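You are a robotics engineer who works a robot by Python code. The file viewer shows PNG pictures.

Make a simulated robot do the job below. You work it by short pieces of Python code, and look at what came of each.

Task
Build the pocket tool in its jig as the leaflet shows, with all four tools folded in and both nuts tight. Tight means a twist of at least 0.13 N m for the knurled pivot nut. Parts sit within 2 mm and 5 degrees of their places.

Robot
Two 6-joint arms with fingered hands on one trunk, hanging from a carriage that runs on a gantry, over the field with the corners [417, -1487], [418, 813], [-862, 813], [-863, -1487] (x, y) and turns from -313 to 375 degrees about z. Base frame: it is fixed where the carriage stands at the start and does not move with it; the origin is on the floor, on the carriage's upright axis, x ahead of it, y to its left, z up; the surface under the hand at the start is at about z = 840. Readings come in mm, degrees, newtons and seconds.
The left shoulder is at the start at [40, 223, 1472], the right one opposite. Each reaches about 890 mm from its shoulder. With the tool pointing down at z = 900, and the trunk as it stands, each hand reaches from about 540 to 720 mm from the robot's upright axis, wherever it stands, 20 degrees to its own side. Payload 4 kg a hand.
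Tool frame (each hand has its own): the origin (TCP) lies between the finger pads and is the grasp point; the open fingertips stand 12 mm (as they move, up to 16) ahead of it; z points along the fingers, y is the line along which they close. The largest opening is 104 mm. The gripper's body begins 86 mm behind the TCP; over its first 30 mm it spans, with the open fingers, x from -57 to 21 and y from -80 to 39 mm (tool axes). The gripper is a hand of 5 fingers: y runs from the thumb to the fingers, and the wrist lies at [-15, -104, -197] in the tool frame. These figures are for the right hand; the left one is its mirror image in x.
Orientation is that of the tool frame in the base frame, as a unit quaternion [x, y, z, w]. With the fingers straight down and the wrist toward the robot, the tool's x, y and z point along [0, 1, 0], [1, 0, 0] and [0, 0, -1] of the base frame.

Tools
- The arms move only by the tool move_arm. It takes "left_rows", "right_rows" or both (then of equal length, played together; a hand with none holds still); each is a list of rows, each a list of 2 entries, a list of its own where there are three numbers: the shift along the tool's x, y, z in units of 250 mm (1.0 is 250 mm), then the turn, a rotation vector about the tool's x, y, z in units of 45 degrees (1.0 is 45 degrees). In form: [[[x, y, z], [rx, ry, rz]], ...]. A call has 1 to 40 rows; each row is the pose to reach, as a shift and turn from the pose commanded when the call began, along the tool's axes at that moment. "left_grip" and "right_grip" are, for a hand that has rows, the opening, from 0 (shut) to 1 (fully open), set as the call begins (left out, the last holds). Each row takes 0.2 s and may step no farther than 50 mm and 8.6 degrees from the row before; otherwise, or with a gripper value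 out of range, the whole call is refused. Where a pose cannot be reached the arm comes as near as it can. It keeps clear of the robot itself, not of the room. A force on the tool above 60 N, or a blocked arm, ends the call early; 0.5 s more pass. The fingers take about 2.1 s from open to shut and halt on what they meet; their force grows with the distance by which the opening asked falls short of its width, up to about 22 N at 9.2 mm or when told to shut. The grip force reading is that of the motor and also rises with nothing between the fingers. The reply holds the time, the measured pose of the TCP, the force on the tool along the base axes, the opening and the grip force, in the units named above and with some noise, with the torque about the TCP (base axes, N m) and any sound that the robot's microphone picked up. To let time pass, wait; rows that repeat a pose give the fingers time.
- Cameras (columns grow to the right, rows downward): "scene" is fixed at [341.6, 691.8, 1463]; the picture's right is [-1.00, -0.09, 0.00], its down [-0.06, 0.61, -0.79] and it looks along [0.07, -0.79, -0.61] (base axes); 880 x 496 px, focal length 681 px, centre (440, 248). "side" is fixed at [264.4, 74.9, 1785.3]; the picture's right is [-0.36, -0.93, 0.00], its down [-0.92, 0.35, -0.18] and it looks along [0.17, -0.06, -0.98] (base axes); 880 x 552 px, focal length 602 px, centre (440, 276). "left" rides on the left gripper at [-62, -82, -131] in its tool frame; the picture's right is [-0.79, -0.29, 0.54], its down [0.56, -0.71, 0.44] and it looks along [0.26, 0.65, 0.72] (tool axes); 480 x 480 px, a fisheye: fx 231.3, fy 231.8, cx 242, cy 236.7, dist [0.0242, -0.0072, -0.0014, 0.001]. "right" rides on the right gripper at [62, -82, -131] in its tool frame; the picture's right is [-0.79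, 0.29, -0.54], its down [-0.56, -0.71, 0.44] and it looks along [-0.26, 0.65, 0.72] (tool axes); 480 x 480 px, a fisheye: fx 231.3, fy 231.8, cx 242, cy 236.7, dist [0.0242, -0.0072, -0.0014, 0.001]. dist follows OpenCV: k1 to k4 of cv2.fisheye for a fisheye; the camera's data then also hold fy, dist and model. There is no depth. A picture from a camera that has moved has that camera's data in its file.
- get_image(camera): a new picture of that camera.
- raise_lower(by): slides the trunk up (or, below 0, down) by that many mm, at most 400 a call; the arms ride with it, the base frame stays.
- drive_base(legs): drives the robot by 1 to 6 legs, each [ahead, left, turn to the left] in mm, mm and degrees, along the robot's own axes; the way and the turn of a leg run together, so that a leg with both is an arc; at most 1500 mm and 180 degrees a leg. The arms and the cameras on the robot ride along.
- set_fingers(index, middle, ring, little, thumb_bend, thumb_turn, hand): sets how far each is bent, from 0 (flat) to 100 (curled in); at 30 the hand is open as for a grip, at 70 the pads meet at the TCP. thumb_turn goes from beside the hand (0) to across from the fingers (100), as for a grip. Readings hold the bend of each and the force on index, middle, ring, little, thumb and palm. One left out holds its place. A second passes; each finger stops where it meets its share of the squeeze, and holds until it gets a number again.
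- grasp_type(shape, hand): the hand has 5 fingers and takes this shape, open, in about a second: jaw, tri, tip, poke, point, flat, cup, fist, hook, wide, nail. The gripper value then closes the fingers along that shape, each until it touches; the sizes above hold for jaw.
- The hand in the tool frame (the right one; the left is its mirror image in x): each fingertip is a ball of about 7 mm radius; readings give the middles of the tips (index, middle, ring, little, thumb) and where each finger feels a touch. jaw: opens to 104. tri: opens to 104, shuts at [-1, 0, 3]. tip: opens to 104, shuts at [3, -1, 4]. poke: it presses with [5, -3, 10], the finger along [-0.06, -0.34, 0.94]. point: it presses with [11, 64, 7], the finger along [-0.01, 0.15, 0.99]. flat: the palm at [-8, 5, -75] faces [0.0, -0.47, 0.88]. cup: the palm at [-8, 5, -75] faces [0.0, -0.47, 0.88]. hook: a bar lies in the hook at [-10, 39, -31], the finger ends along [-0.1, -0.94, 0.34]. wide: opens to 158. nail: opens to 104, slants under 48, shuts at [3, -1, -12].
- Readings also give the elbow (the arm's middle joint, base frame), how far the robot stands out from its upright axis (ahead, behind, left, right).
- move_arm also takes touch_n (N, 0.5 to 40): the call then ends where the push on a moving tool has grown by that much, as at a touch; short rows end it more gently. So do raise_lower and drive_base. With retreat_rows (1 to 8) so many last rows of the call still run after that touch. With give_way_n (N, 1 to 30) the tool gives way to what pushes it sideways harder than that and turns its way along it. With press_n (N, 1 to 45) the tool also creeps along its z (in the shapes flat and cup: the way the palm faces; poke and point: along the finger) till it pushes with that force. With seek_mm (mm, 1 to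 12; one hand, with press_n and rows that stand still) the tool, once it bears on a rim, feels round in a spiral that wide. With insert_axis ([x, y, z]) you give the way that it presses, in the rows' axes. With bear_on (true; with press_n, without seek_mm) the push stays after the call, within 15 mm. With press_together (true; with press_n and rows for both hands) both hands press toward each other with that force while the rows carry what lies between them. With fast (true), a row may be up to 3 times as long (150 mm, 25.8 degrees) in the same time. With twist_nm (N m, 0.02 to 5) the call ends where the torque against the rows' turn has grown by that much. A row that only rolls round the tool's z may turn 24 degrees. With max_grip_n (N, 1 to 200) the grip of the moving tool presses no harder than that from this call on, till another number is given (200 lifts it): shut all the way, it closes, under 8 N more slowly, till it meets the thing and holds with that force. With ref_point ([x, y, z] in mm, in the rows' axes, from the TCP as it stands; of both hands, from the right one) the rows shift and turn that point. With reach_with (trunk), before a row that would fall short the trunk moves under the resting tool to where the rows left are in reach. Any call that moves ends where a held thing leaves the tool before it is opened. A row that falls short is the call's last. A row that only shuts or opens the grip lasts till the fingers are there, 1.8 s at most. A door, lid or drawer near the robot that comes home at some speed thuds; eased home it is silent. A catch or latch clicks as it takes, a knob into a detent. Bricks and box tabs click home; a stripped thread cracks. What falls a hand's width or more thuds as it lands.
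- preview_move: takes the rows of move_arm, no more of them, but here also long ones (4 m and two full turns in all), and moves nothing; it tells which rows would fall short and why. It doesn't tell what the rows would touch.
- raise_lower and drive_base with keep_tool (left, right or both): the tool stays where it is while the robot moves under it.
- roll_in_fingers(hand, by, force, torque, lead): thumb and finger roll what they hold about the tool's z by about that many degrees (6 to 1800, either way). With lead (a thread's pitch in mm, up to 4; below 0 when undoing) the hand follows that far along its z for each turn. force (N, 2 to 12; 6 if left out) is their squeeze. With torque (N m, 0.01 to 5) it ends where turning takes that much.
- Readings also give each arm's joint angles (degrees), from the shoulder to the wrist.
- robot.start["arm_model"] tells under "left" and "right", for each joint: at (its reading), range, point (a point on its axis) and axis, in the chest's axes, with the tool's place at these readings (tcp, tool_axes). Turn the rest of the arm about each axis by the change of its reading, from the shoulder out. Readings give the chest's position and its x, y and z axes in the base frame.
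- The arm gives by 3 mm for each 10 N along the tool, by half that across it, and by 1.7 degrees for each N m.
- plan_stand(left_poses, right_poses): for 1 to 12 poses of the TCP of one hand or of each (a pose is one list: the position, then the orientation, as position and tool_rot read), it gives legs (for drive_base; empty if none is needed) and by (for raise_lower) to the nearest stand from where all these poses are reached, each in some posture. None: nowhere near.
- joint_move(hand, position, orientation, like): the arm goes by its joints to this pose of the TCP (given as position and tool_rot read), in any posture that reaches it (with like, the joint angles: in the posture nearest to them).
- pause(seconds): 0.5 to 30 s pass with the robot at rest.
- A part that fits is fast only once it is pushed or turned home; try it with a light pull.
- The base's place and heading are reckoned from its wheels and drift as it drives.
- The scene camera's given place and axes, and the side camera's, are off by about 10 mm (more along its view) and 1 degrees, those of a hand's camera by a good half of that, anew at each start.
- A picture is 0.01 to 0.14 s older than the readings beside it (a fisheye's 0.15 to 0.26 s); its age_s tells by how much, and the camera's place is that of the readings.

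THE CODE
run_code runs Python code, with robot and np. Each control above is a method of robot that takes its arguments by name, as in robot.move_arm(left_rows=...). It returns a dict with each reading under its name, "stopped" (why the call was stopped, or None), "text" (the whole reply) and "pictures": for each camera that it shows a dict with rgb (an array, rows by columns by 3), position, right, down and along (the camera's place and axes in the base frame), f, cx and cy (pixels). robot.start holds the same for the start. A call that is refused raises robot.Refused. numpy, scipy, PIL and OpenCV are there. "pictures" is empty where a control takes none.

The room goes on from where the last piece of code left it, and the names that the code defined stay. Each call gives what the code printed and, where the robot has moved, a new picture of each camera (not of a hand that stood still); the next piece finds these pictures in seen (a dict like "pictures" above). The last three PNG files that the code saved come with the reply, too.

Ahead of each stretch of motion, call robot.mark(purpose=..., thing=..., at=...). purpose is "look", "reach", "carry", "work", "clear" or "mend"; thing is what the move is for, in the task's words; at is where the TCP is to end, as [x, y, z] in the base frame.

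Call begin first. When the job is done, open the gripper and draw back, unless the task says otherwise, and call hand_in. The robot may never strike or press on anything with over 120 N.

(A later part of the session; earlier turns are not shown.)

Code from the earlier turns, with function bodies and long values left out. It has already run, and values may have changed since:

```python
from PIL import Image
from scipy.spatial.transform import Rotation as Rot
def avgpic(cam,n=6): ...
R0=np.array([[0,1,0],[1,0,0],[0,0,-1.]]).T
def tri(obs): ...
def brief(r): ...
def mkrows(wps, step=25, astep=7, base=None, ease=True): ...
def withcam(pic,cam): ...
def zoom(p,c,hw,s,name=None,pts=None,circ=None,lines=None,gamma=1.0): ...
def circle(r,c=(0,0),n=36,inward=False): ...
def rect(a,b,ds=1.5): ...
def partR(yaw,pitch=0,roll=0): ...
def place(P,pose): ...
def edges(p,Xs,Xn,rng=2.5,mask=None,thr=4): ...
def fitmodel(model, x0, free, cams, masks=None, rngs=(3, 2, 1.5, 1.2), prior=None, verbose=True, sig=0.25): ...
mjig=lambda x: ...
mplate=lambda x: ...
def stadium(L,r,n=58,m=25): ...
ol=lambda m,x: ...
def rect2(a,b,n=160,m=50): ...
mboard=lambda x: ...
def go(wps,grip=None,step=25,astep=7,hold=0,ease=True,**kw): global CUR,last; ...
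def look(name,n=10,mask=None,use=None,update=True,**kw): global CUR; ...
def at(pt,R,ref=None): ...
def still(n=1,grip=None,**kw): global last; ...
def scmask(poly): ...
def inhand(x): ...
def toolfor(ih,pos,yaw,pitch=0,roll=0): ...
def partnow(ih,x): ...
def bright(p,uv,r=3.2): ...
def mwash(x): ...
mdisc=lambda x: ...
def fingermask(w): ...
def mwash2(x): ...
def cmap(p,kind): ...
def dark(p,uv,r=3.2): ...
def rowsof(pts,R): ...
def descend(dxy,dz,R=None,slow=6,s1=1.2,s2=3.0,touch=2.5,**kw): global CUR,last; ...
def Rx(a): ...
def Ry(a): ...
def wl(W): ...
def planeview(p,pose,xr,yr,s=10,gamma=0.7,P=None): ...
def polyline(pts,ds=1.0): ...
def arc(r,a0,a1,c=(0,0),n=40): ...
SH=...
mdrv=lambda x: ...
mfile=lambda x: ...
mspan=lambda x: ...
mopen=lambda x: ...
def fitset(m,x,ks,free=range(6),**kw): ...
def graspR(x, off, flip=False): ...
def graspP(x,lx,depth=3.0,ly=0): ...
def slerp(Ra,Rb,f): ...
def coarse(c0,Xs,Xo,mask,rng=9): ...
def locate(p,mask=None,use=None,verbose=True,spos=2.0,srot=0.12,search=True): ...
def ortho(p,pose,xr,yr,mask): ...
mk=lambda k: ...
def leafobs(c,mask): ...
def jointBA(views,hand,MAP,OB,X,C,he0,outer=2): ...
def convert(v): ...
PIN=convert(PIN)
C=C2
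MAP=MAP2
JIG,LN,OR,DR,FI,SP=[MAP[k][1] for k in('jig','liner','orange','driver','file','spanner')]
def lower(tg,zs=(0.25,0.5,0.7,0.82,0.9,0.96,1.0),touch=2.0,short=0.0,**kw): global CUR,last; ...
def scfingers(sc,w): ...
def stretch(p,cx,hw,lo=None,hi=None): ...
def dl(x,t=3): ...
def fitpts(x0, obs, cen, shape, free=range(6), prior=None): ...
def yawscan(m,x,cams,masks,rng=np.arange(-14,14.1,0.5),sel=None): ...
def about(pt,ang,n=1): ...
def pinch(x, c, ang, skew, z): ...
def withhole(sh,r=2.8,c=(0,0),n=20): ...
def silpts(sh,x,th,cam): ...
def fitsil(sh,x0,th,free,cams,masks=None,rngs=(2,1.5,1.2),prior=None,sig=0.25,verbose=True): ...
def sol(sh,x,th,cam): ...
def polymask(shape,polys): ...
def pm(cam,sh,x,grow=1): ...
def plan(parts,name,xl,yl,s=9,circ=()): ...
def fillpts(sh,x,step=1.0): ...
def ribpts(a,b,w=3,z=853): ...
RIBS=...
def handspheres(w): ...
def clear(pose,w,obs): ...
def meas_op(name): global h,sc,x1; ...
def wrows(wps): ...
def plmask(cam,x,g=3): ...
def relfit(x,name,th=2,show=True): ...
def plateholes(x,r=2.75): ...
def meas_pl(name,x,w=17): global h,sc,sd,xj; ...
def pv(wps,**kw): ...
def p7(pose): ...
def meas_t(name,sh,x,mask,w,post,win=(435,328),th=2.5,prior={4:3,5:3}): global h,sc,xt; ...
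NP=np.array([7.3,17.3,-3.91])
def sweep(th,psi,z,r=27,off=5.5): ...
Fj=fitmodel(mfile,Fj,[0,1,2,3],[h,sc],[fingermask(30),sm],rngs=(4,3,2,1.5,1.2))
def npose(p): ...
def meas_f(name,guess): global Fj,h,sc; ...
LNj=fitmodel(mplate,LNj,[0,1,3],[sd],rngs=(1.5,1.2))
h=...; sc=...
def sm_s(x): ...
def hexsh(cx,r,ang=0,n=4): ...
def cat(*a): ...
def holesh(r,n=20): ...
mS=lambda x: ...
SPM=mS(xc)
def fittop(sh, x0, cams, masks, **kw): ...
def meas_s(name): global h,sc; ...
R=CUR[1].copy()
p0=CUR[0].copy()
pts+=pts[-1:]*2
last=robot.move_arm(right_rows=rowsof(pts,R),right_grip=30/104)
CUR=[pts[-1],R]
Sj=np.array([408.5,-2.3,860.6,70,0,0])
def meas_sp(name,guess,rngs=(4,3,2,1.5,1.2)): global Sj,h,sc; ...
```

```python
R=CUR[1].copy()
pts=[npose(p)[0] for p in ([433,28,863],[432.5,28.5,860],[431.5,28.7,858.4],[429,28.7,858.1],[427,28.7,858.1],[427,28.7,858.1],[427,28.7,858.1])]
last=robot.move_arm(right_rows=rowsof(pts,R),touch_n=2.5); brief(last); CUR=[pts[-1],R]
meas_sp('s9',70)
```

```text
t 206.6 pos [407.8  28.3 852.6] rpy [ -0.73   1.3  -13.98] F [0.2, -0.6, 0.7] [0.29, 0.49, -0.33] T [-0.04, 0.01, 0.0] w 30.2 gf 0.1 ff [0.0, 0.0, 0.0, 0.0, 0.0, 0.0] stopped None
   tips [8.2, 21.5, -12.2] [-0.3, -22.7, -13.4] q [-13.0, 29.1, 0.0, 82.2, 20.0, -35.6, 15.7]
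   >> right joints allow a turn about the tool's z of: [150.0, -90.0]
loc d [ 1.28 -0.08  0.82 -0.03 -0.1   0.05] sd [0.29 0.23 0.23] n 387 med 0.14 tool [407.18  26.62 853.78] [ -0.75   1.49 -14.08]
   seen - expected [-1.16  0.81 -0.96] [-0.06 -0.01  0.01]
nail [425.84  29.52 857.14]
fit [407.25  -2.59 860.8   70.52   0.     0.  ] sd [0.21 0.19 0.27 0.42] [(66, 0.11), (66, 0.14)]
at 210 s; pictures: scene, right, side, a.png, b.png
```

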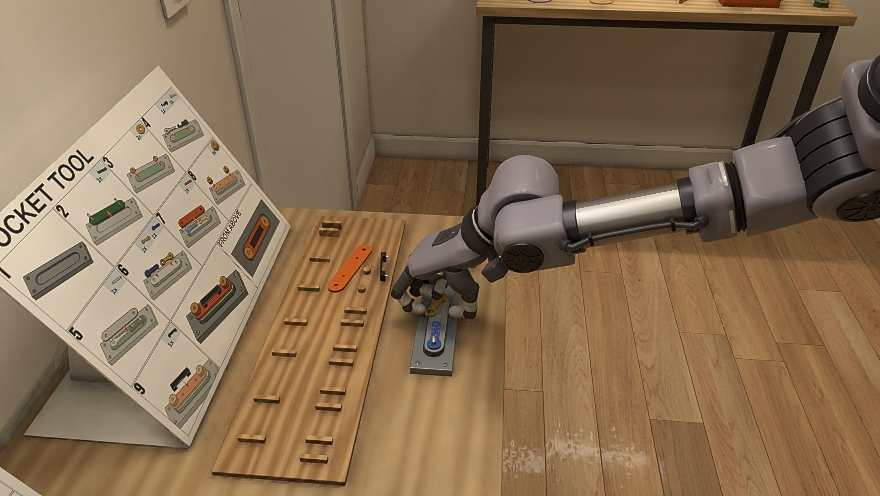

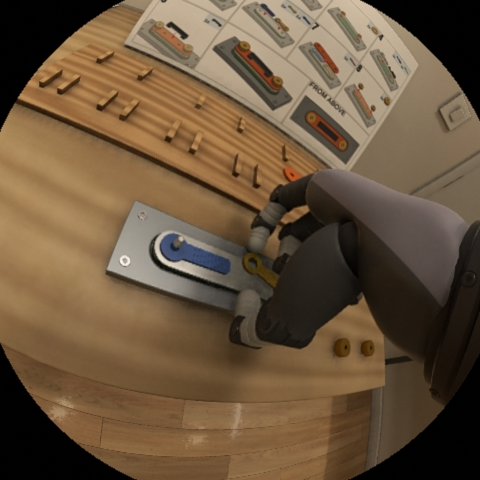

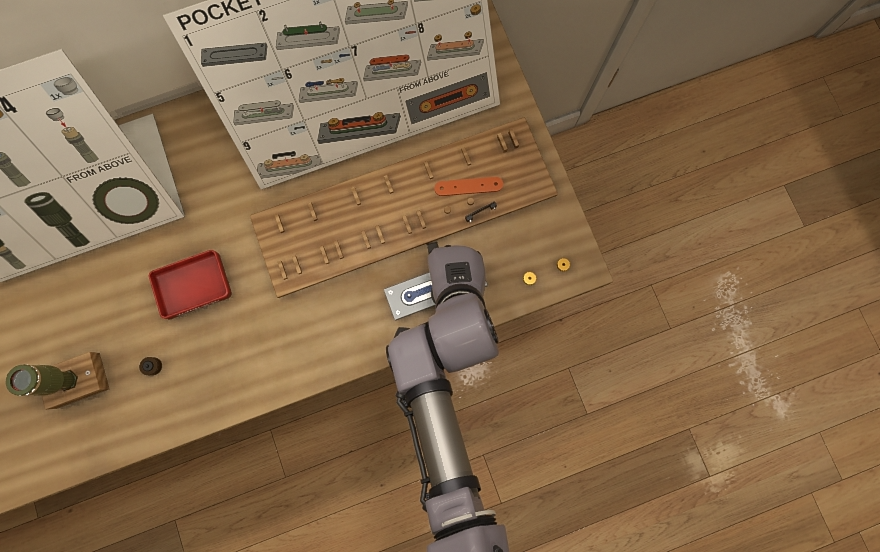

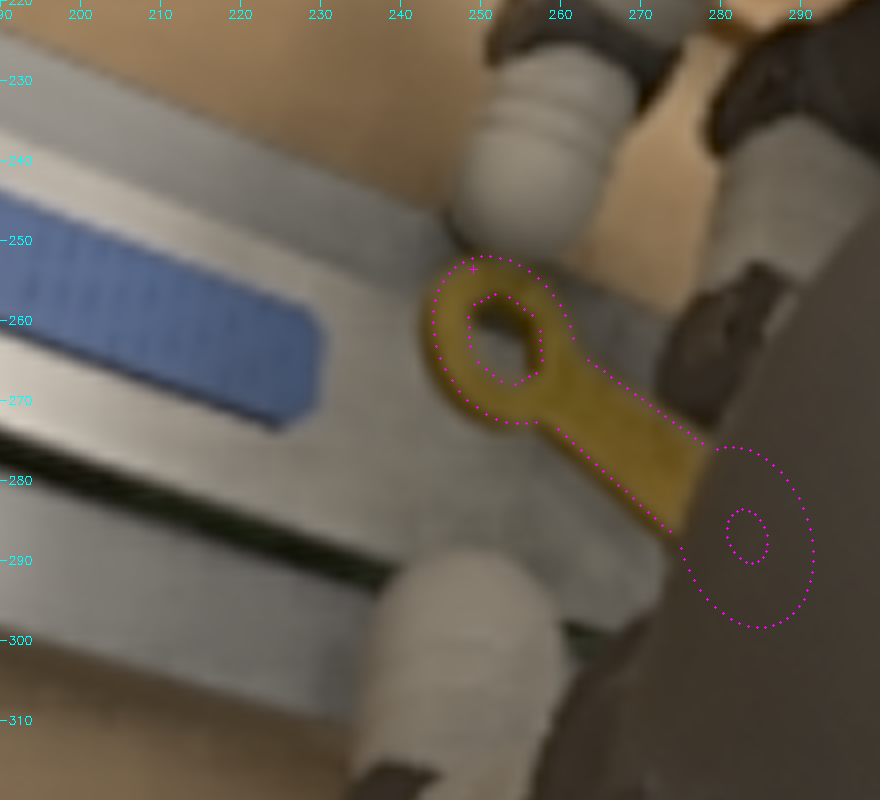

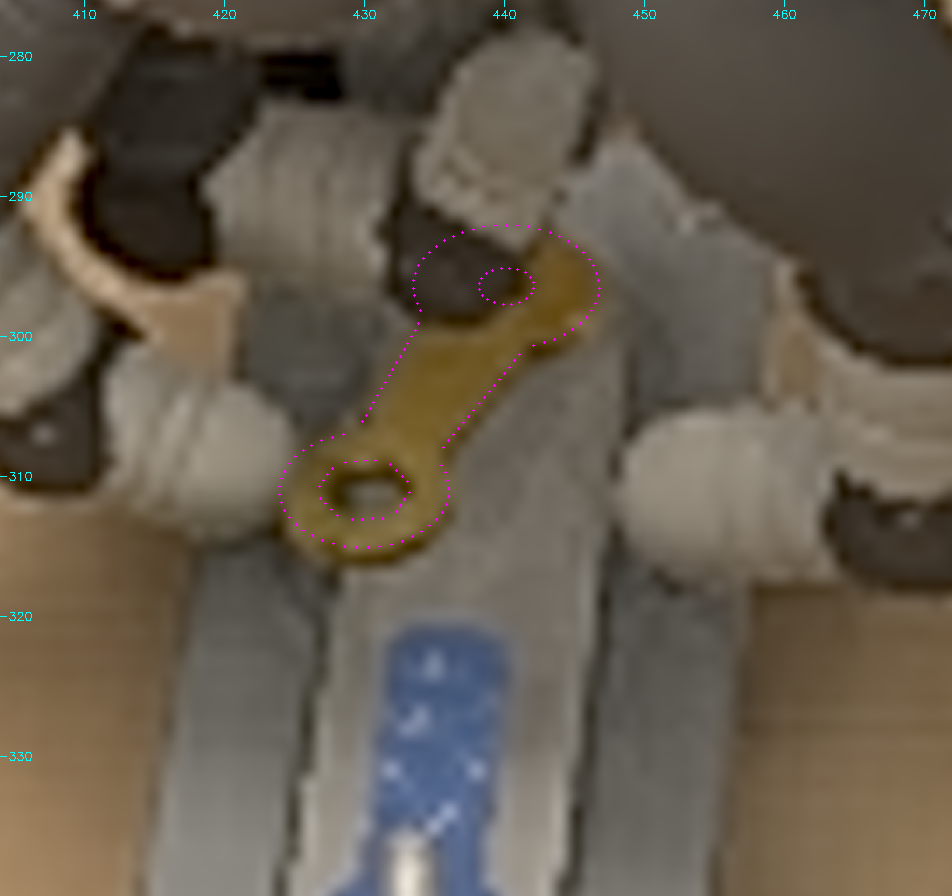

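```python
R=CUR[1].copy()
pts=[npose(p)[0] for p in ([425,29.5,858.0],[423,29.6,858.1],[421,29.7,858.1],[419,29.8,858.1],[417.6,29.8,858.1],[417.6,29.8,858.1],[417.6,29.8,858.1])]
last=robot.move_arm(right_rows=rowsof(pts,R),touch_n=2.5); brief(last); CUR=[pts[-1],R]
meas_sp('s10',86)
Fj=fitmodel(mfile,Fj,[0,1,3],[h,sc],[fingermask(30),scfingers(sc,30)],rngs=(2,1.5,1.2))
LNj=fitmodel(mplate,LNj,[0,1,3],[h,sc],[fingermask(30)|pm(h,SH['file'],Fj,1)|pm(h,SH['spanner'],Sj,1),scfingers(sc,30)],rngs=(2,1.5,1.2))
```

```text
t 213.9 pos [399.8  29.1 854.8] rpy [ -0.59   1.48 -13.98] F [-0.6, -0.2, 0.2] [-0.04, 0.14, -0.06] T [-0.01, 0.01, 0.01] w 30.1 gf 0.0 ff [0.0, 0.0, 0.0, 0.1, 0.0, 0.0] stopped None
   tips [8.2, 21.5, -12.2] [-0.3, -22.7, -13.4] q [-14.7, 29.6, 0.0, 83.8, 19.5, -35.4, 17.0]
   >> right joints allow a turn about the tool's z of: [160.0, -100.0]
loc d [-0.04  0.22  0.46 -0.03 -0.09  0.1 ] sd [0.3  0.23 0.25] n 399 med 0.15 tool [399.1   27.88 855.74] [ -0.73   1.59 -14.06]
   seen - expected [0.16 0.98 1.  ] [0.05 0.09 0.02]
nail [417.77  30.78 859.07]
fit [406.84  -2.34 860.66  83.79   0.     0.  ] sd [0.22 0.19 0.24 0.43] [(69, 0.13), (65, 0.24)]
fit [407.03  85.87 860.76 -89.27   0.     0.  ] sd [0.07 0.08 0.19] [(103, 0.33), (104, 0.19)]
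fit [407.07  41.89 857.31 -90.03   0.01  -0.23  87.9   12.17] sd [0.04 0.09 0.08] [(99, 0.15), (118, 0.16)]
at 214 s; pictures: scene, right, side, a.png, b.png
```

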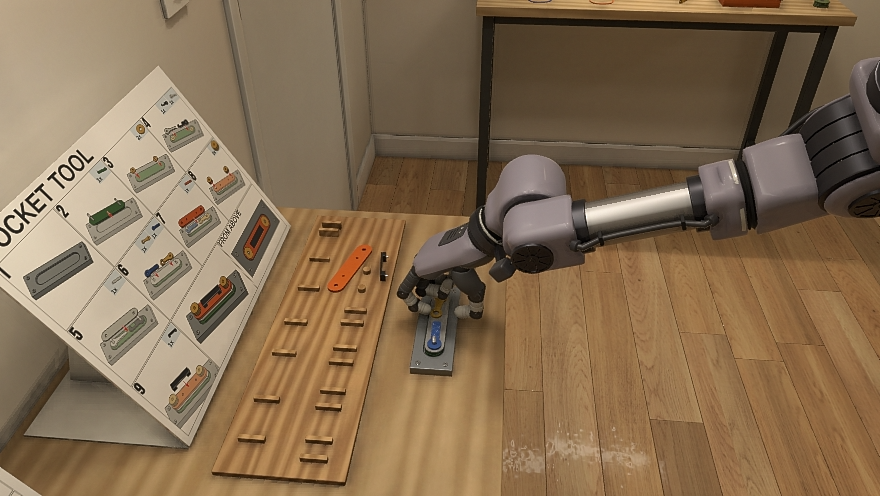

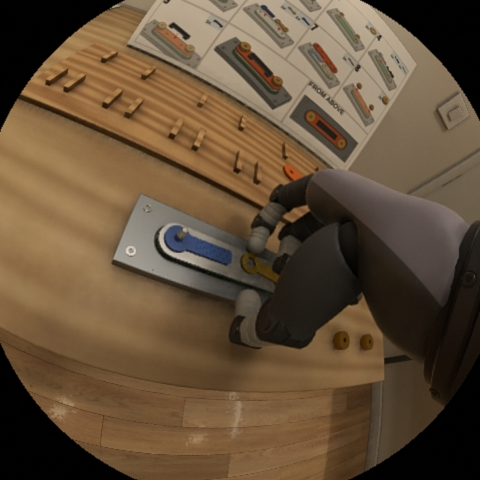

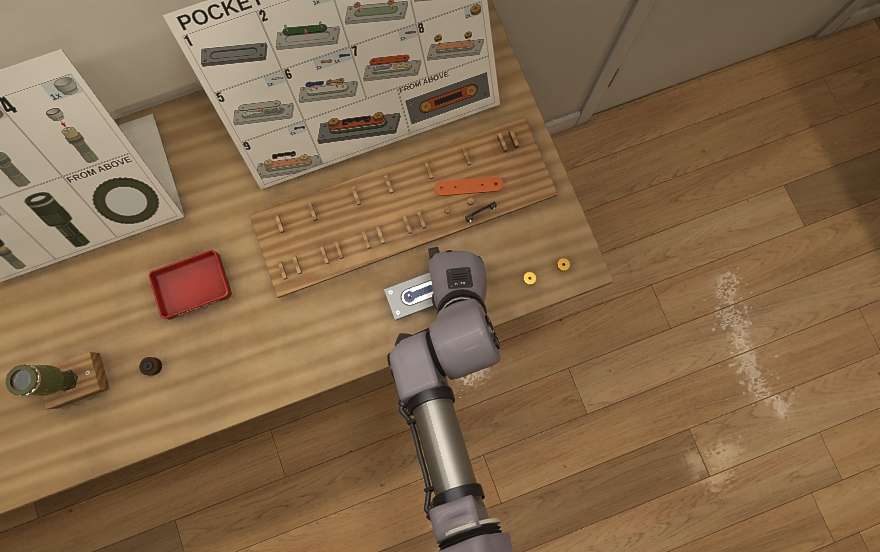

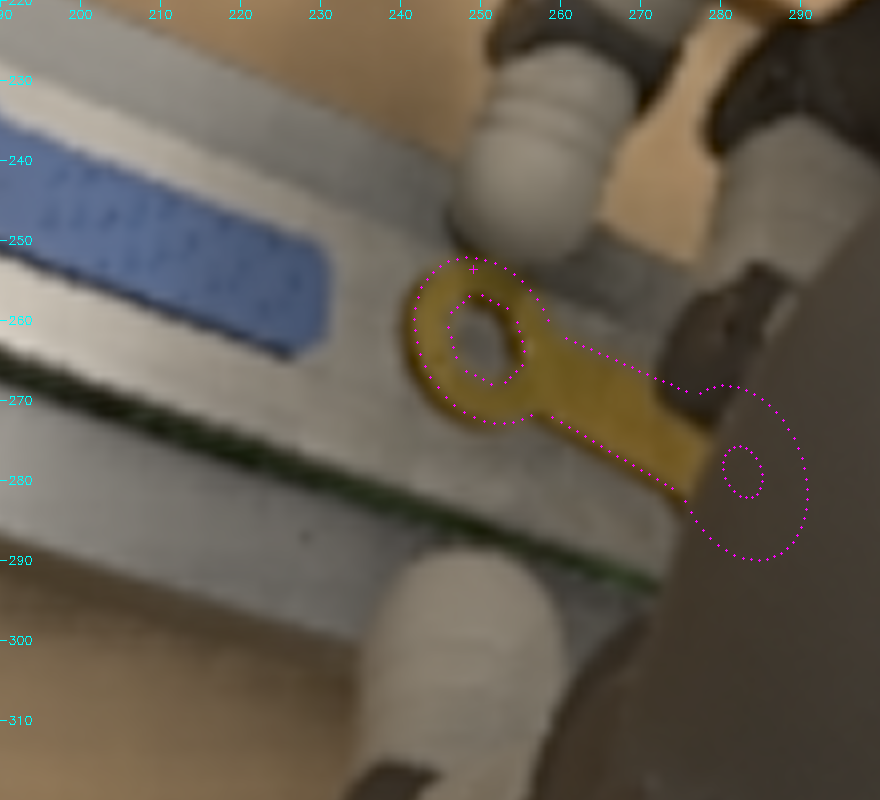

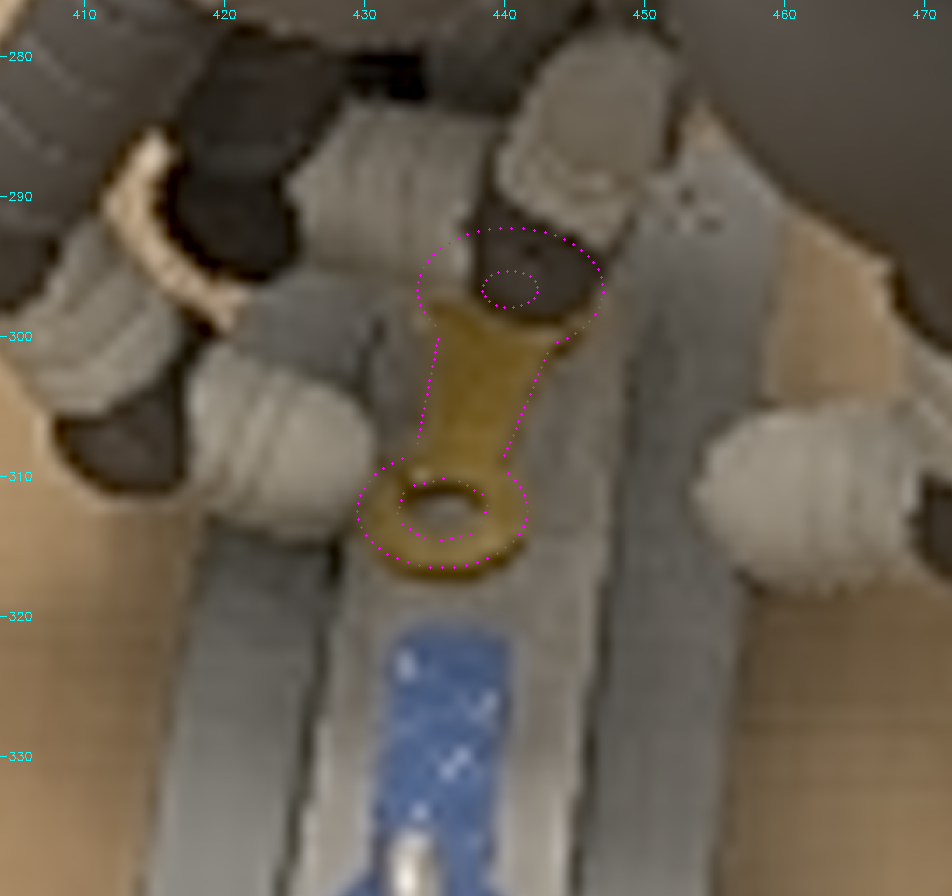

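```python
import inspect
R=CUR[1]
n0=CUR[0]+R@NP; print('nail',n0)
tgt=n0+[-3.1,0,-0.6]
robot.mark(purpose='work',thing='spanner',at=npose(tgt)[0].tolist())
pts=[npose(n0+(tgt-n0)*f)[0] for f in (0.35,0.7,1,1,1)]
last=robot.move_arm(right_rows=rowsof(pts,R),touch_n=2.5); brief(last)
CUR=[pts[-1],R]
meas_sp('s11',90)
```

```text
nail [417.77  30.78 859.07]
t 215.1 pos [397.3  28.8 855.5] rpy [ -0.57   1.32 -13.98] F [0.1, 0.7, 1.0] [0.26, -0.31, 0.12] T [-0.01, -0.01, 0.0] w 30.2 gf 0.0 ff [0.0, 0.0, 0.0, 0.1, 0.1, 0.1] stopped None
   tips [8.2, 21.5, -12.2] [-0.3, -22.7, -13.4] q [-15.1, 29.6, 0.0, 83.8, 19.5, -35.0, 17.2]
   >> right joints allow a turn about the tool's z of: [160.0, -100.0]
loc d [-0.48  0.37  0.37  0.   -0.08 -0.01] sd [0.3  0.23 0.26] n 403 med 0.13 tool [396.55  27.49 854.6 ] [ -0.77   1.54 -14.07]
   seen - expected [ 0.54 -0.39 -0.53] [-0.06 -0.03 -0.  ]
nail [415.21  30.39 857.95]
fit [406.94  -2.12 860.64  88.54   0.     0.  ] sd [0.19 0.16 0.21 0.4 ] [(69, 0.14), (63, 0.13)]
at 215 s; pictures: scene, side, a.png, b.png
```

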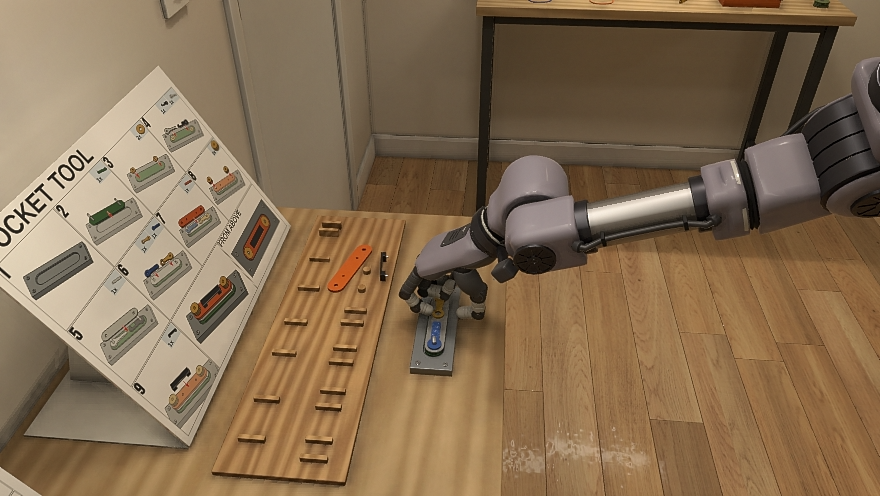

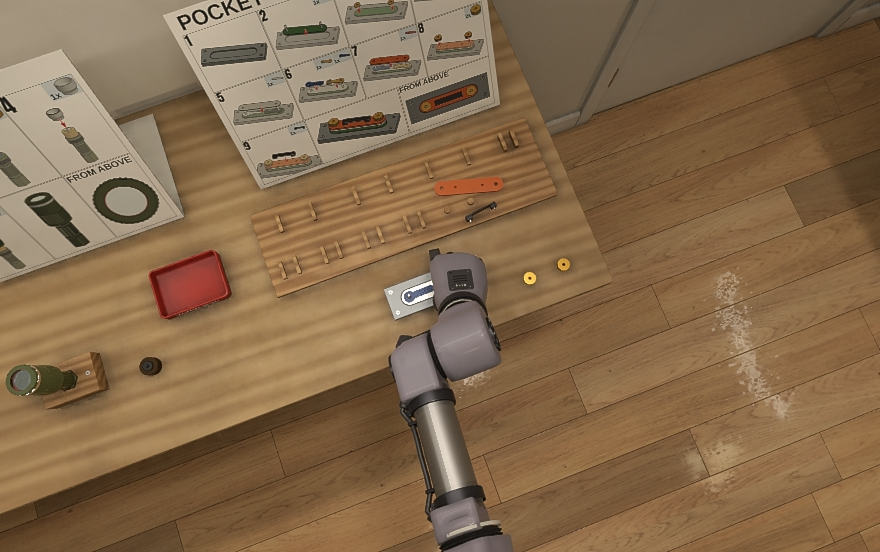

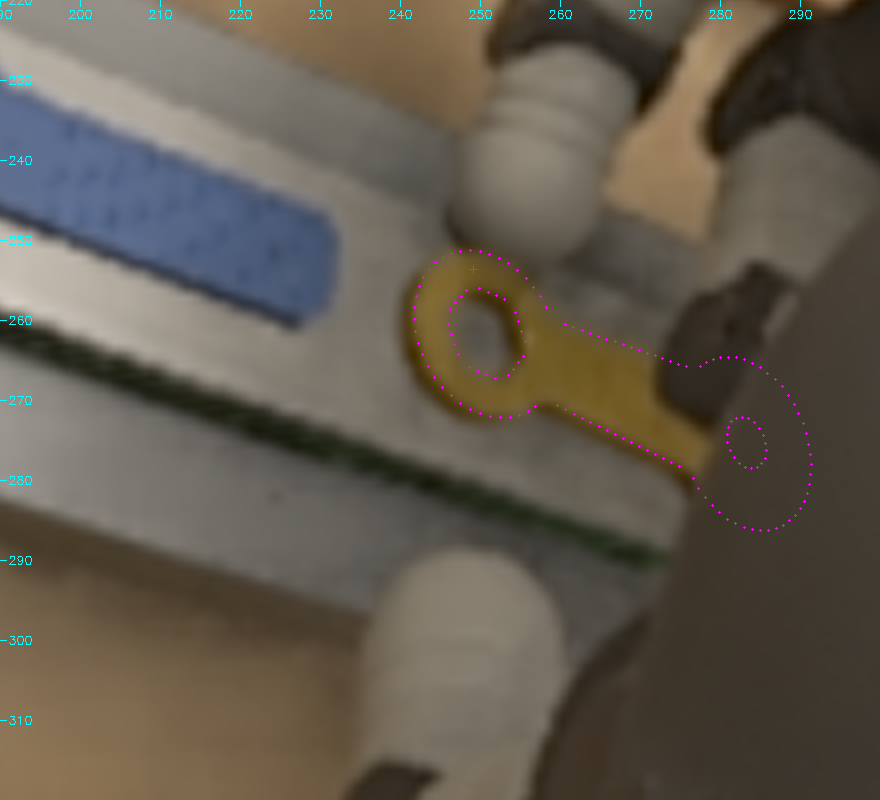

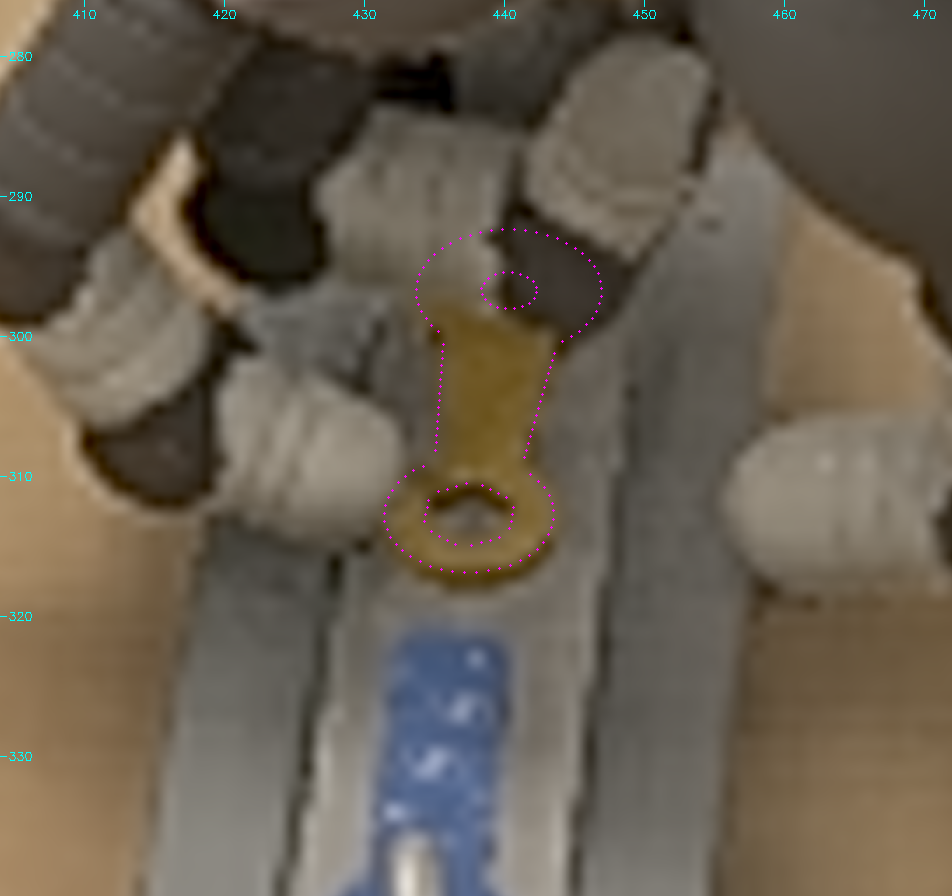

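```python
sc=withcam(avgpic('scene',24),C['scene']); sd=withcam(avgpic('side',24),C['side'])
zoom(sd,(385,90),(125,80),4,'a.png')
zoom(sc,(205,290),(85,135),4,'b.png')
a=zoom(sd,(470,200),(45,32),10,None,gamma=0.7); b=zoom(sc,(360,270),(45,32),10,None,gamma=0.7)
Image.fromarray(np.vstack([a,b])).save('c.png')
```

```text
at 215 s; pictures: a.png, b.png, c.png
```

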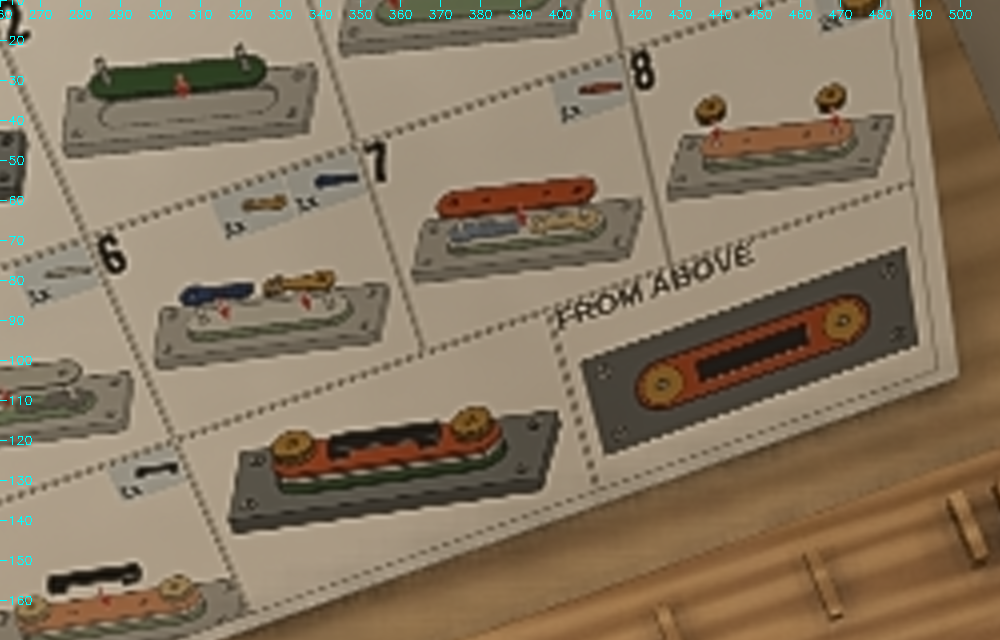

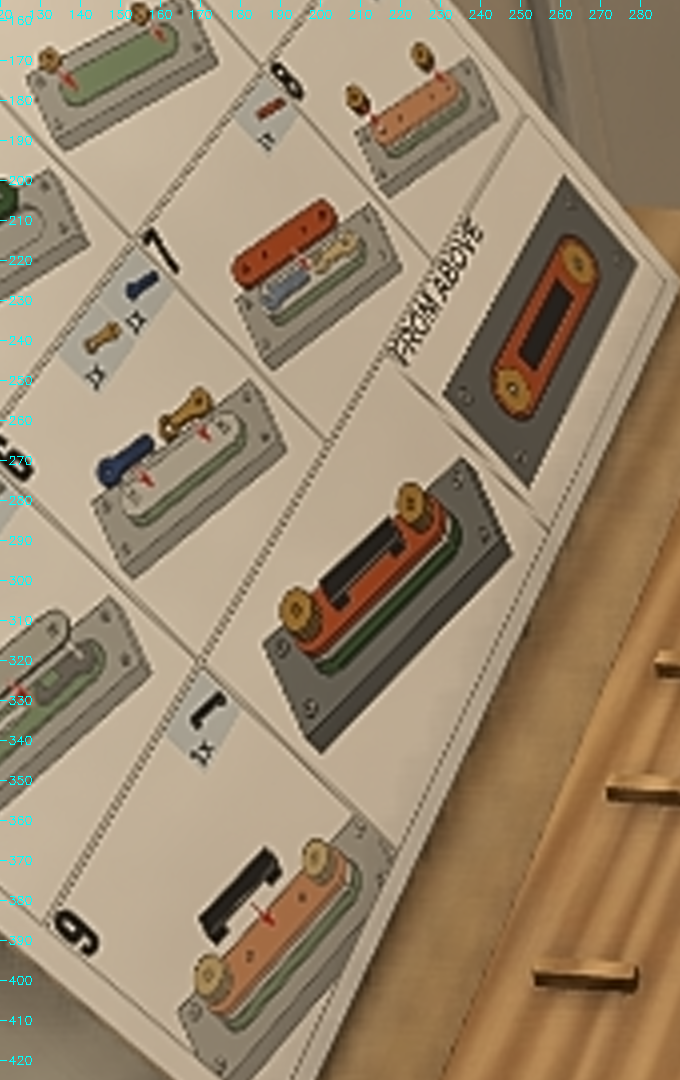

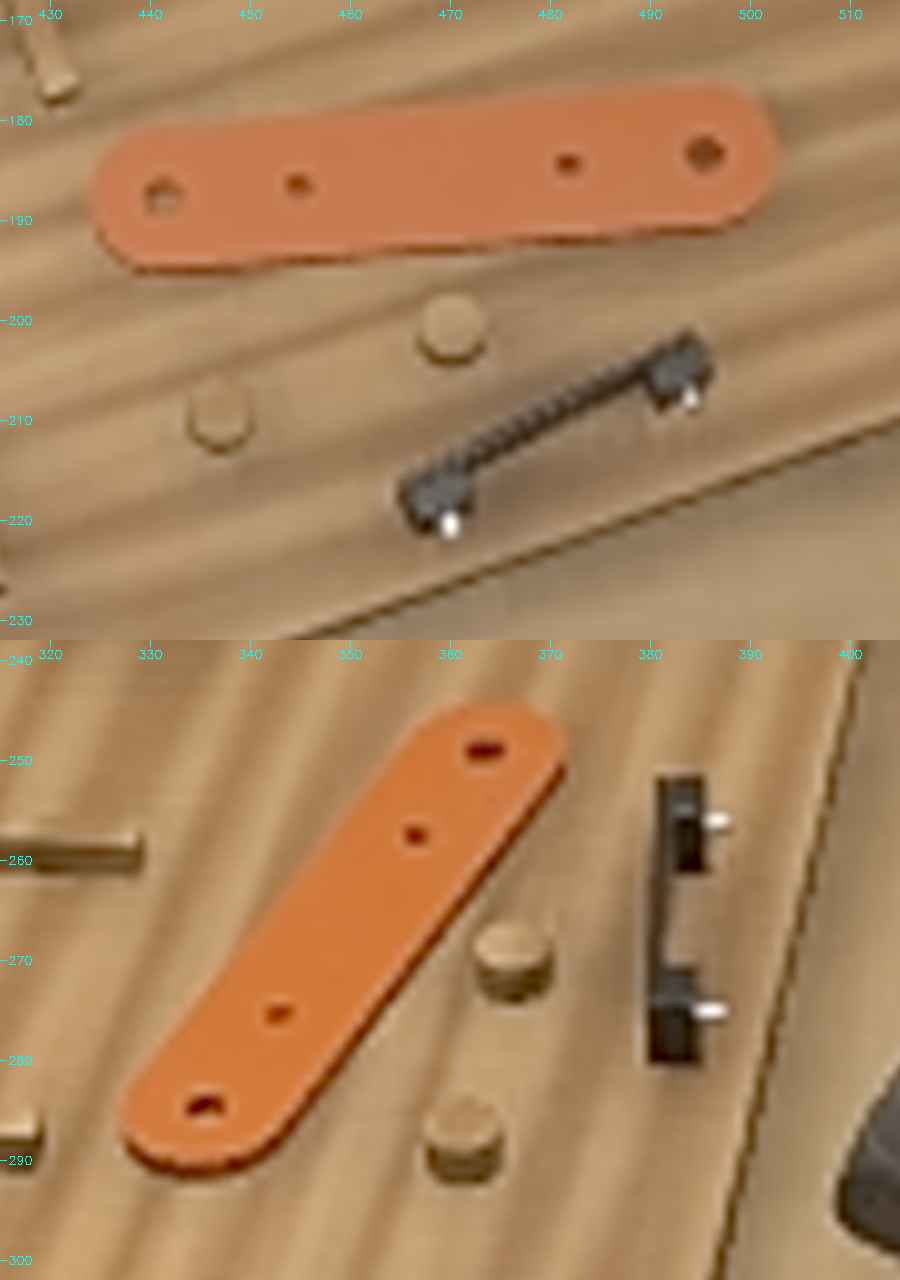

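```python
print(OR, type(RIBS), np.shape(RIBS))
print(MAP.keys())
for a,b in [((446.9,209.2),(361.4,286.7)),((470,200.6),(366.2,268.7))]:
    print('peg',tri([(sd,a),(sc,b)]))
for a,b in [((470,220.4),(386,275.1)),((494,207.5),(386.6,256.1))]:
    print('pin',tri([(sd,a),(sc,b)]))
for a,b in [((441.3,187.5),(335.5,284.7)),((454.8,186.5),(342.8,275.4)),((481.8,184.4),(356.6,257.5)),((495.3,183.4),(363.5,249))]:
    print('hole',tri([(sd,a),(sc,b)]))
```

```text
[545.24 -66.69 851.32  74.27   0.05  -0.2   88.14  11.96] <class 'numpy.ndarray'> (896, 3)
dict_keys(['jig', 'board', 'orange'])
peg [519.23 -19.81 854.31]
peg [519.63 -59.75 854.32]
pin [488.86 -47.88 854.5 ]
pin [495.09 -91.74 854.33]
hole [557.42 -24.57 850.92]
hole [551.34 -45.7  850.94]
hole [539.28 -88.01 851.3 ]
hole [ 532.94 -109.11  851.56]
at 215 s; pictures: none, as the robot has not moved
```

```python
def cyl(c,r,z0,z1):
    P=[]
    for z in np.arange(z0,z1+0.01,1.0):
        for a in np.linspace(0,2*np.pi,36,endpoint=False): P.append((c[0]+r*np.cos(a),c[1]+r*np.sin(a),z))
    for rr in np.arange(0,r,1.0):
        for a in np.linspace(0,2*np.pi,24,endpoint=False): P.append((c[0]+rr*np.cos(a),c[1]+rr*np.sin(a),z1))
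    return np.array(P)
def box(x,lo,hi,step=1.0):
    g=np.stack(np.meshgrid(*[np.linspace(a,b,int(np.ceil((b-a)/step))+1) for a,b in zip(lo,hi)]),-1).reshape(-1,3)
    return x[:3]+g@partR(*x[3:6]).T
pegs=np.r_[cyl((519.3,-19.8),5.5,848.3,854.3),cyl((519.6,-59.8),5.5,848.3,854.3)]
clipO=box(np.array([492,-69.8,854.4,98,0,0]),(-28,-13,-7),(28,2,7))
OBS={'pegs':pegs,'clip':clipO,'ribs':RIBS}
for lx in (-30,-25,-20,-15,-10,-5,0,5,8,10,12,14,16,18,20,22,25,30):
    gp,gR=pinch(OR,(lx,0),-90,9.5,-2.7)
    print(lx,gp.round(1),Rot.from_matrix(gR@R0.T).as_euler('xyz',degrees=True).round(1),clear((gp,gR),26,OBS),'|',clear((gp,gR),17,OBS))
zoom(sd,(470,200),(45,32),10,'a.png',gamma=0.7,lines=[cyl((519.3,-19.8),5.5,854.3,854.3)[:36],cyl((519.6,-59.8),5.5,854.3,854.3)[:36],RIBS[::3]])
```

```text
-30 [537.1 -95.6 848.6] [  0.1  -0.2 -25.2] {('thumb', 'clip'): -7.7, ('thumbprox', 'clip'): -7.7} | {('thumb', 'clip'): -7.7, ('thumbprox', 'clip'): -7.7}
-25 [538.5 -90.8 848.6] [  0.1  -0.2 -25.2] {('thumb', 'clip'): -7.7, ('thumbprox', 'clip'): -7.7} | {('thumb', 'clip'): -7.7, ('thumbprox', 'clip'): -7.7}
-20 [539.8 -85.9 848.6] [  0.1  -0.2 -25.2] {('thumb', 'pegs'): 2.3, ('thumb', 'clip'): -7.6, ('thumbprox', 'clip'): -7.6} | {('thumb', 'pegs'): 2.6, ('thumb', 'clip'): -7.8, ('thumbprox', 'clip'): -7.8}
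-15 [541.2 -81.1 848.6] [  0.1  -0.2 -25.2] {('thumb', 'pegs'): -0.9, ('thumb', 'clip'): -7.8, ('thumbprox', 'clip'): -7.8} | {('thumb', 'pegs'): -0.8, ('thumb', 'clip'): -6.0, ('thumbprox', 'pegs'): 2.4, ('thumbprox', 'clip'): -6.0}
-10 [542.5 -76.3 848.6] [  0.1  -0.2 -25.2] {('thumb', 'pegs'): -1.7, ('thumb', 'clip'): -7.5, ('thumbprox', 'clip'): -7.5, ('tnail', 'pegs'): 0.8} | {('thumb', 'pegs'): -1.8, ('thumb', 'clip'): -4.1, ('thumbprox', 'pegs'): 0.8, ('thumbprox', 'clip'): -4.1}
-5 [543.9 -71.5 848.6] [  0.1  -0.2 -25.2] {('thumb', 'pegs'): -1.7, ('thumb', 'clip'): -5.8, ('thumbprox', 'clip'): -5.8, ('tnail', 'pegs'): 0.9} | {('thumb', 'pegs'): -1.8, ('thumb', 'clip'): -2.0, ('thumbprox', 'pegs'): 0.7, ('thumbprox', 'clip'): -2.1}
0 [545.2 -66.7 848.6] [  0.1  -0.2 -25.2] {('thumb', 'pegs'): -1.4, ('thumb', 'clip'): -3.8, ('thumbprox', 'clip'): -3.8, ('tnail', 'pegs'): 0.9} | {('thumb', 'pegs'): -1.6, ('thumb', 'clip'): -0.0, ('thumbprox', 'pegs'): 2.1, ('thumbprox', 'clip'): -0.3}
5 [546.6 -61.9 848.6] [  0.1  -0.2 -25.2] {('thumb', 'pegs'): 1.0, ('thumb', 'clip'): -1.8, ('thumbprox', 'clip'): -1.9} | {('thumb', 'pegs'): 0.6, ('thumb', 'clip'): 2.0, ('thumbprox', 'clip'): 1.5}
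8 [547.4 -59.  848.6] [  0.1  -0.2 -25.2] {('thumb', 'pegs'): 3.3, ('thumb', 'clip'): -0.6, ('thumbprox', 'clip'): -0.8} | {('thumb', 'pegs'): 2.9, ('thumb', 'clip'): 3.2, ('thumbprox', 'clip'): 2.7}
10 [548.  -57.1 848.6] [  0.1  -0.2 -25.2] {('thumb', 'clip'): 0.3, ('thumbprox', 'clip'): -0.0} | {('thumb', 'clip'): 4.0, ('thumbprox', 'clip'): 3.5}
12 [548.5 -55.1 848.6] [  0.1  -0.2 -25.2] {('thumb', 'clip'): 1.4, ('thumbprox', 'clip'): 1.1} | {}
14 [549.  -53.2 848.6] [  0.1  -0.2 -25.2] {('thumb', 'clip'): 2.8, ('thumbprox', 'clip'): 2.5} | {}
16 [549.6 -51.3 848.6] [  0.1  -0.2 -25.2] {('thumb', 'pegs'): 3.3, ('thumbprox', 'pegs'): 3.6} | {('thumb', 'pegs'): 3.5, ('thumbprox', 'pegs'): 3.5}
18 [550.1 -49.4 848.6] [  0.1  -0.2 -25.2] {('thumb', 'pegs'): 1.7, ('thumbprox', 'pegs'): 2.0} | {('thumb', 'pegs'): 1.9, ('thumbprox', 'pegs'): 1.9}
20 [550.7 -47.4 848.6] [  0.1  -0.2 -25.2] {('thumb', 'pegs'): 0.2, ('thumbprox', 'pegs'): 0.6} | {('thumb', 'pegs'): 0.4, ('thumbprox', 'pegs'): 0.4}
22 [551.2 -45.5 848.6] [  0.1  -0.2 -25.2] {('thumb', 'pegs'): -0.9, ('thumbprox', 'pegs'): -0.5} | {('thumb', 'pegs'): -0.9, ('thumbprox', 'pegs'): -0.9}
25 [552.  -42.6 848.6] [  0.1  -0.2 -25.2] {('thumb', 'pegs'): -1.9, ('thumbprox', 'pegs'): -1.7} | {('thumb', 'pegs'): -1.9, ('thumbprox', 'pegs'): -1.9}
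30 [553.4 -37.8 848.6] [  0.1  -0.2 -25.2] {('thumb', 'pegs'): -2.0, ('thumbprox', 'pegs'): -2.0} | {('thumb', 'pegs'): -2.0, ('thumbprox', 'pegs'): -2.0}
at 215 s; pictures: a.png
```

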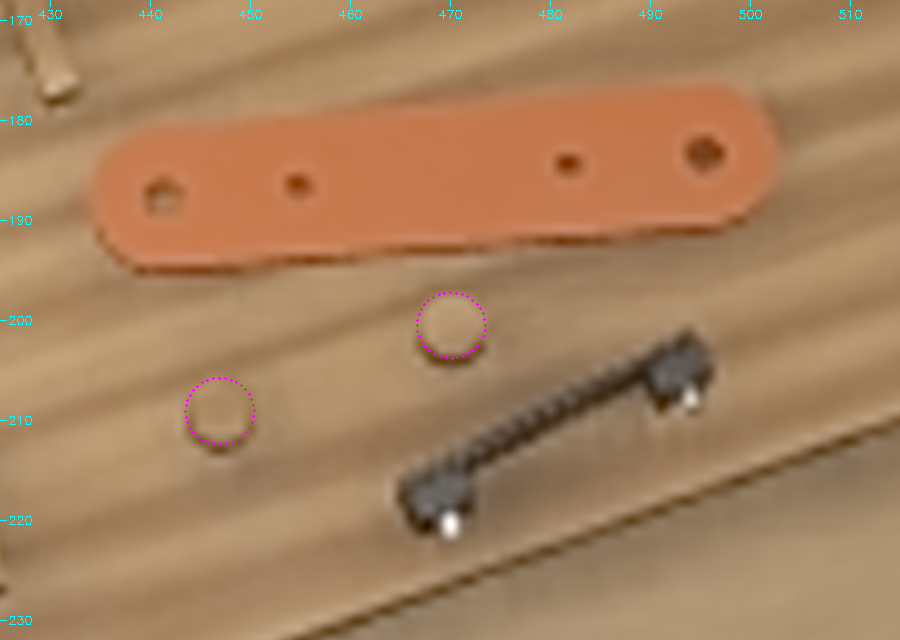

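```python
gp,gR=pinch(OR,(12.5,0),-90,9.5,-2.7)
R=CUR[1]; n0=CUR[0]+R@NP
hov=at(gp+[0,0,24],gR)
wps=[npose(n0+[1.5,0,1]),npose(n0+[4,0,12]),npose(n0+[10,-2,36]),(0.5*(npose(n0+[10,-2,36])[0]+hov[0])+[0,0,14],slerp(R,gR,0.5)),(hov[0]+[-8,5,14],gR),hov]
pv(wps+[at(gp,gR)])
robot.mark(purpose='reach',thing='orange scale',at=at(gp,gR)[0].tolist())
rows=wrows(wps[:2])+[r for r in mkrows(wps[1:],step=25,base=CUR)[1:]]
rows+= [rows[-1]]*2
last=robot.move_arm(right_rows=rows); brief(last); CUR=[hov[0],hov[1]]
h=look('o1',12,fingermask(30))
zoom(h,(240,260),(110,100),4,'a.png',gamma=0.7,lines=[place(plateholes(OR)[0],OR)],pts=[CUR[0]+CUR[1]@PIN,gp])
```

```text
t 218.2 pos [548.1 -59.3 867.9] rpy [  0.1   -0.06 -24.91] F [-0.5, 0.1, 0.2] [0.56, -0.01, -0.31] T [0.01, 0.01, -0.01] w 30.2 gf 0.0 ff [0.0, 0.0, 0.0, 0.0, 0.0, 0.0] stopped None
   tips [8.2, 21.5, -12.2] [-0.3, -22.7, -13.4] q [24.2, 26.8, 0.0, 38.7, 24.1, -30.7, 3.7]
   >> right joints allow a turn about the tool's z of: [50.0, -10.0]
loc d [0.79 0.06 0.38 0.03 0.06 0.19] sd [0.25 0.32 0.18] n 338 med 0.20 tool [547.57 -59.63 867.96] [ -0.02   0.13 -24.9 ]
   seen - expected [-0.77  0.84 -0.76] [0.05 0.33 0.33]
at 218 s; pictures: scene, right, side, a.png
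```

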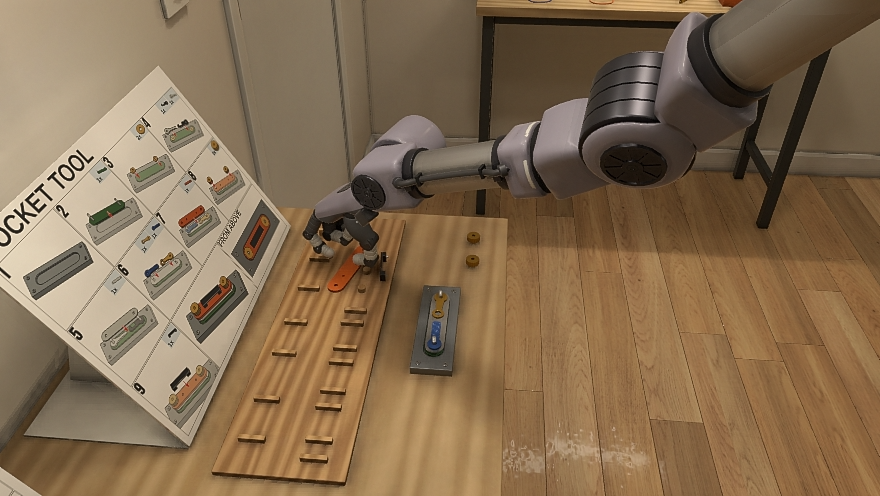

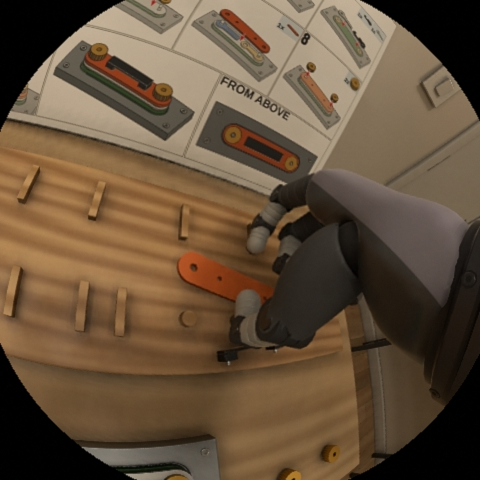

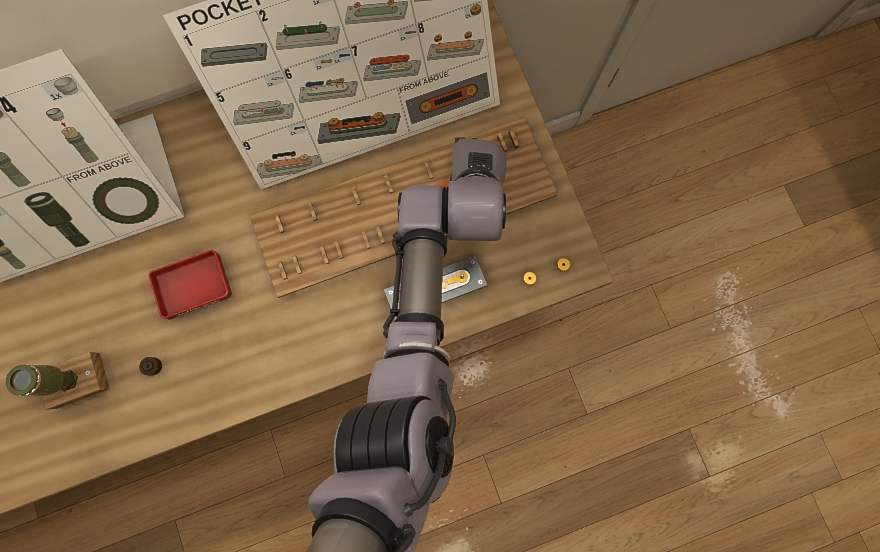

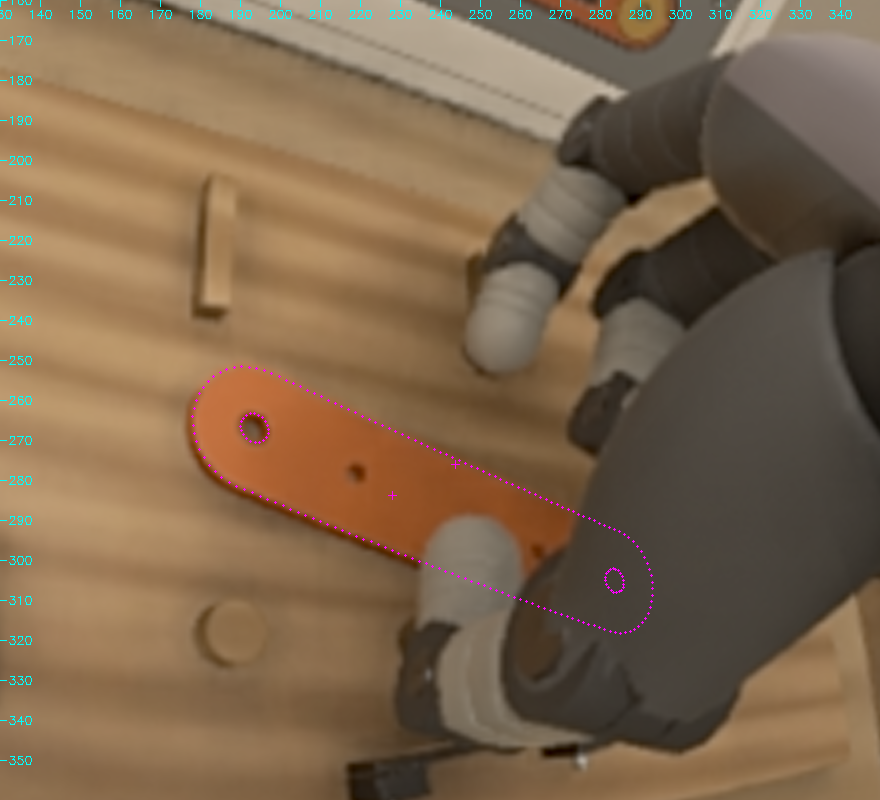

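```python
sc=withcam(avgpic('scene',24),C['scene']); sd=withcam(avgpic('side',16),C['side'])
h=withcam(avgpic('right',24),C['o1']); C['o1']=h
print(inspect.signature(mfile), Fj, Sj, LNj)
Sj=fitmodel(lambda x:SPM,Sj,[0,1,3],[sc],None,rngs=(2,1.5,1.2))
Fj=fitmodel(mfile,Fj,[0,1,3],[sc],None,rngs=(2,1.5,1.2))
zoom(sc,(436,322),(30,42),12,'a.png',gamma=0.7,lines=[place(SPM[0],Sj),place(mfile(Fj)[0],Fj)],pts=[[407.05,85.9,872.3],[407.1,-2.1,872.3]])
zoom(h,(210,100),(160,95),4,'b.png',gamma=0.8)
zoom(h,(270,400),(90,80),6,'c.png',gamma=0.6)
```

```text
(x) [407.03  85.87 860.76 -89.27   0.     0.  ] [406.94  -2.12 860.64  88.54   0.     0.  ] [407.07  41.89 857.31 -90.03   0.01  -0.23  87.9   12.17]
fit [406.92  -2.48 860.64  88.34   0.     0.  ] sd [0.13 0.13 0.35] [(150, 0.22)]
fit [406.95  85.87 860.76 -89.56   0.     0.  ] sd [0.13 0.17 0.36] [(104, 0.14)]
at 218 s; pictures: a.png, b.png, c.png
```

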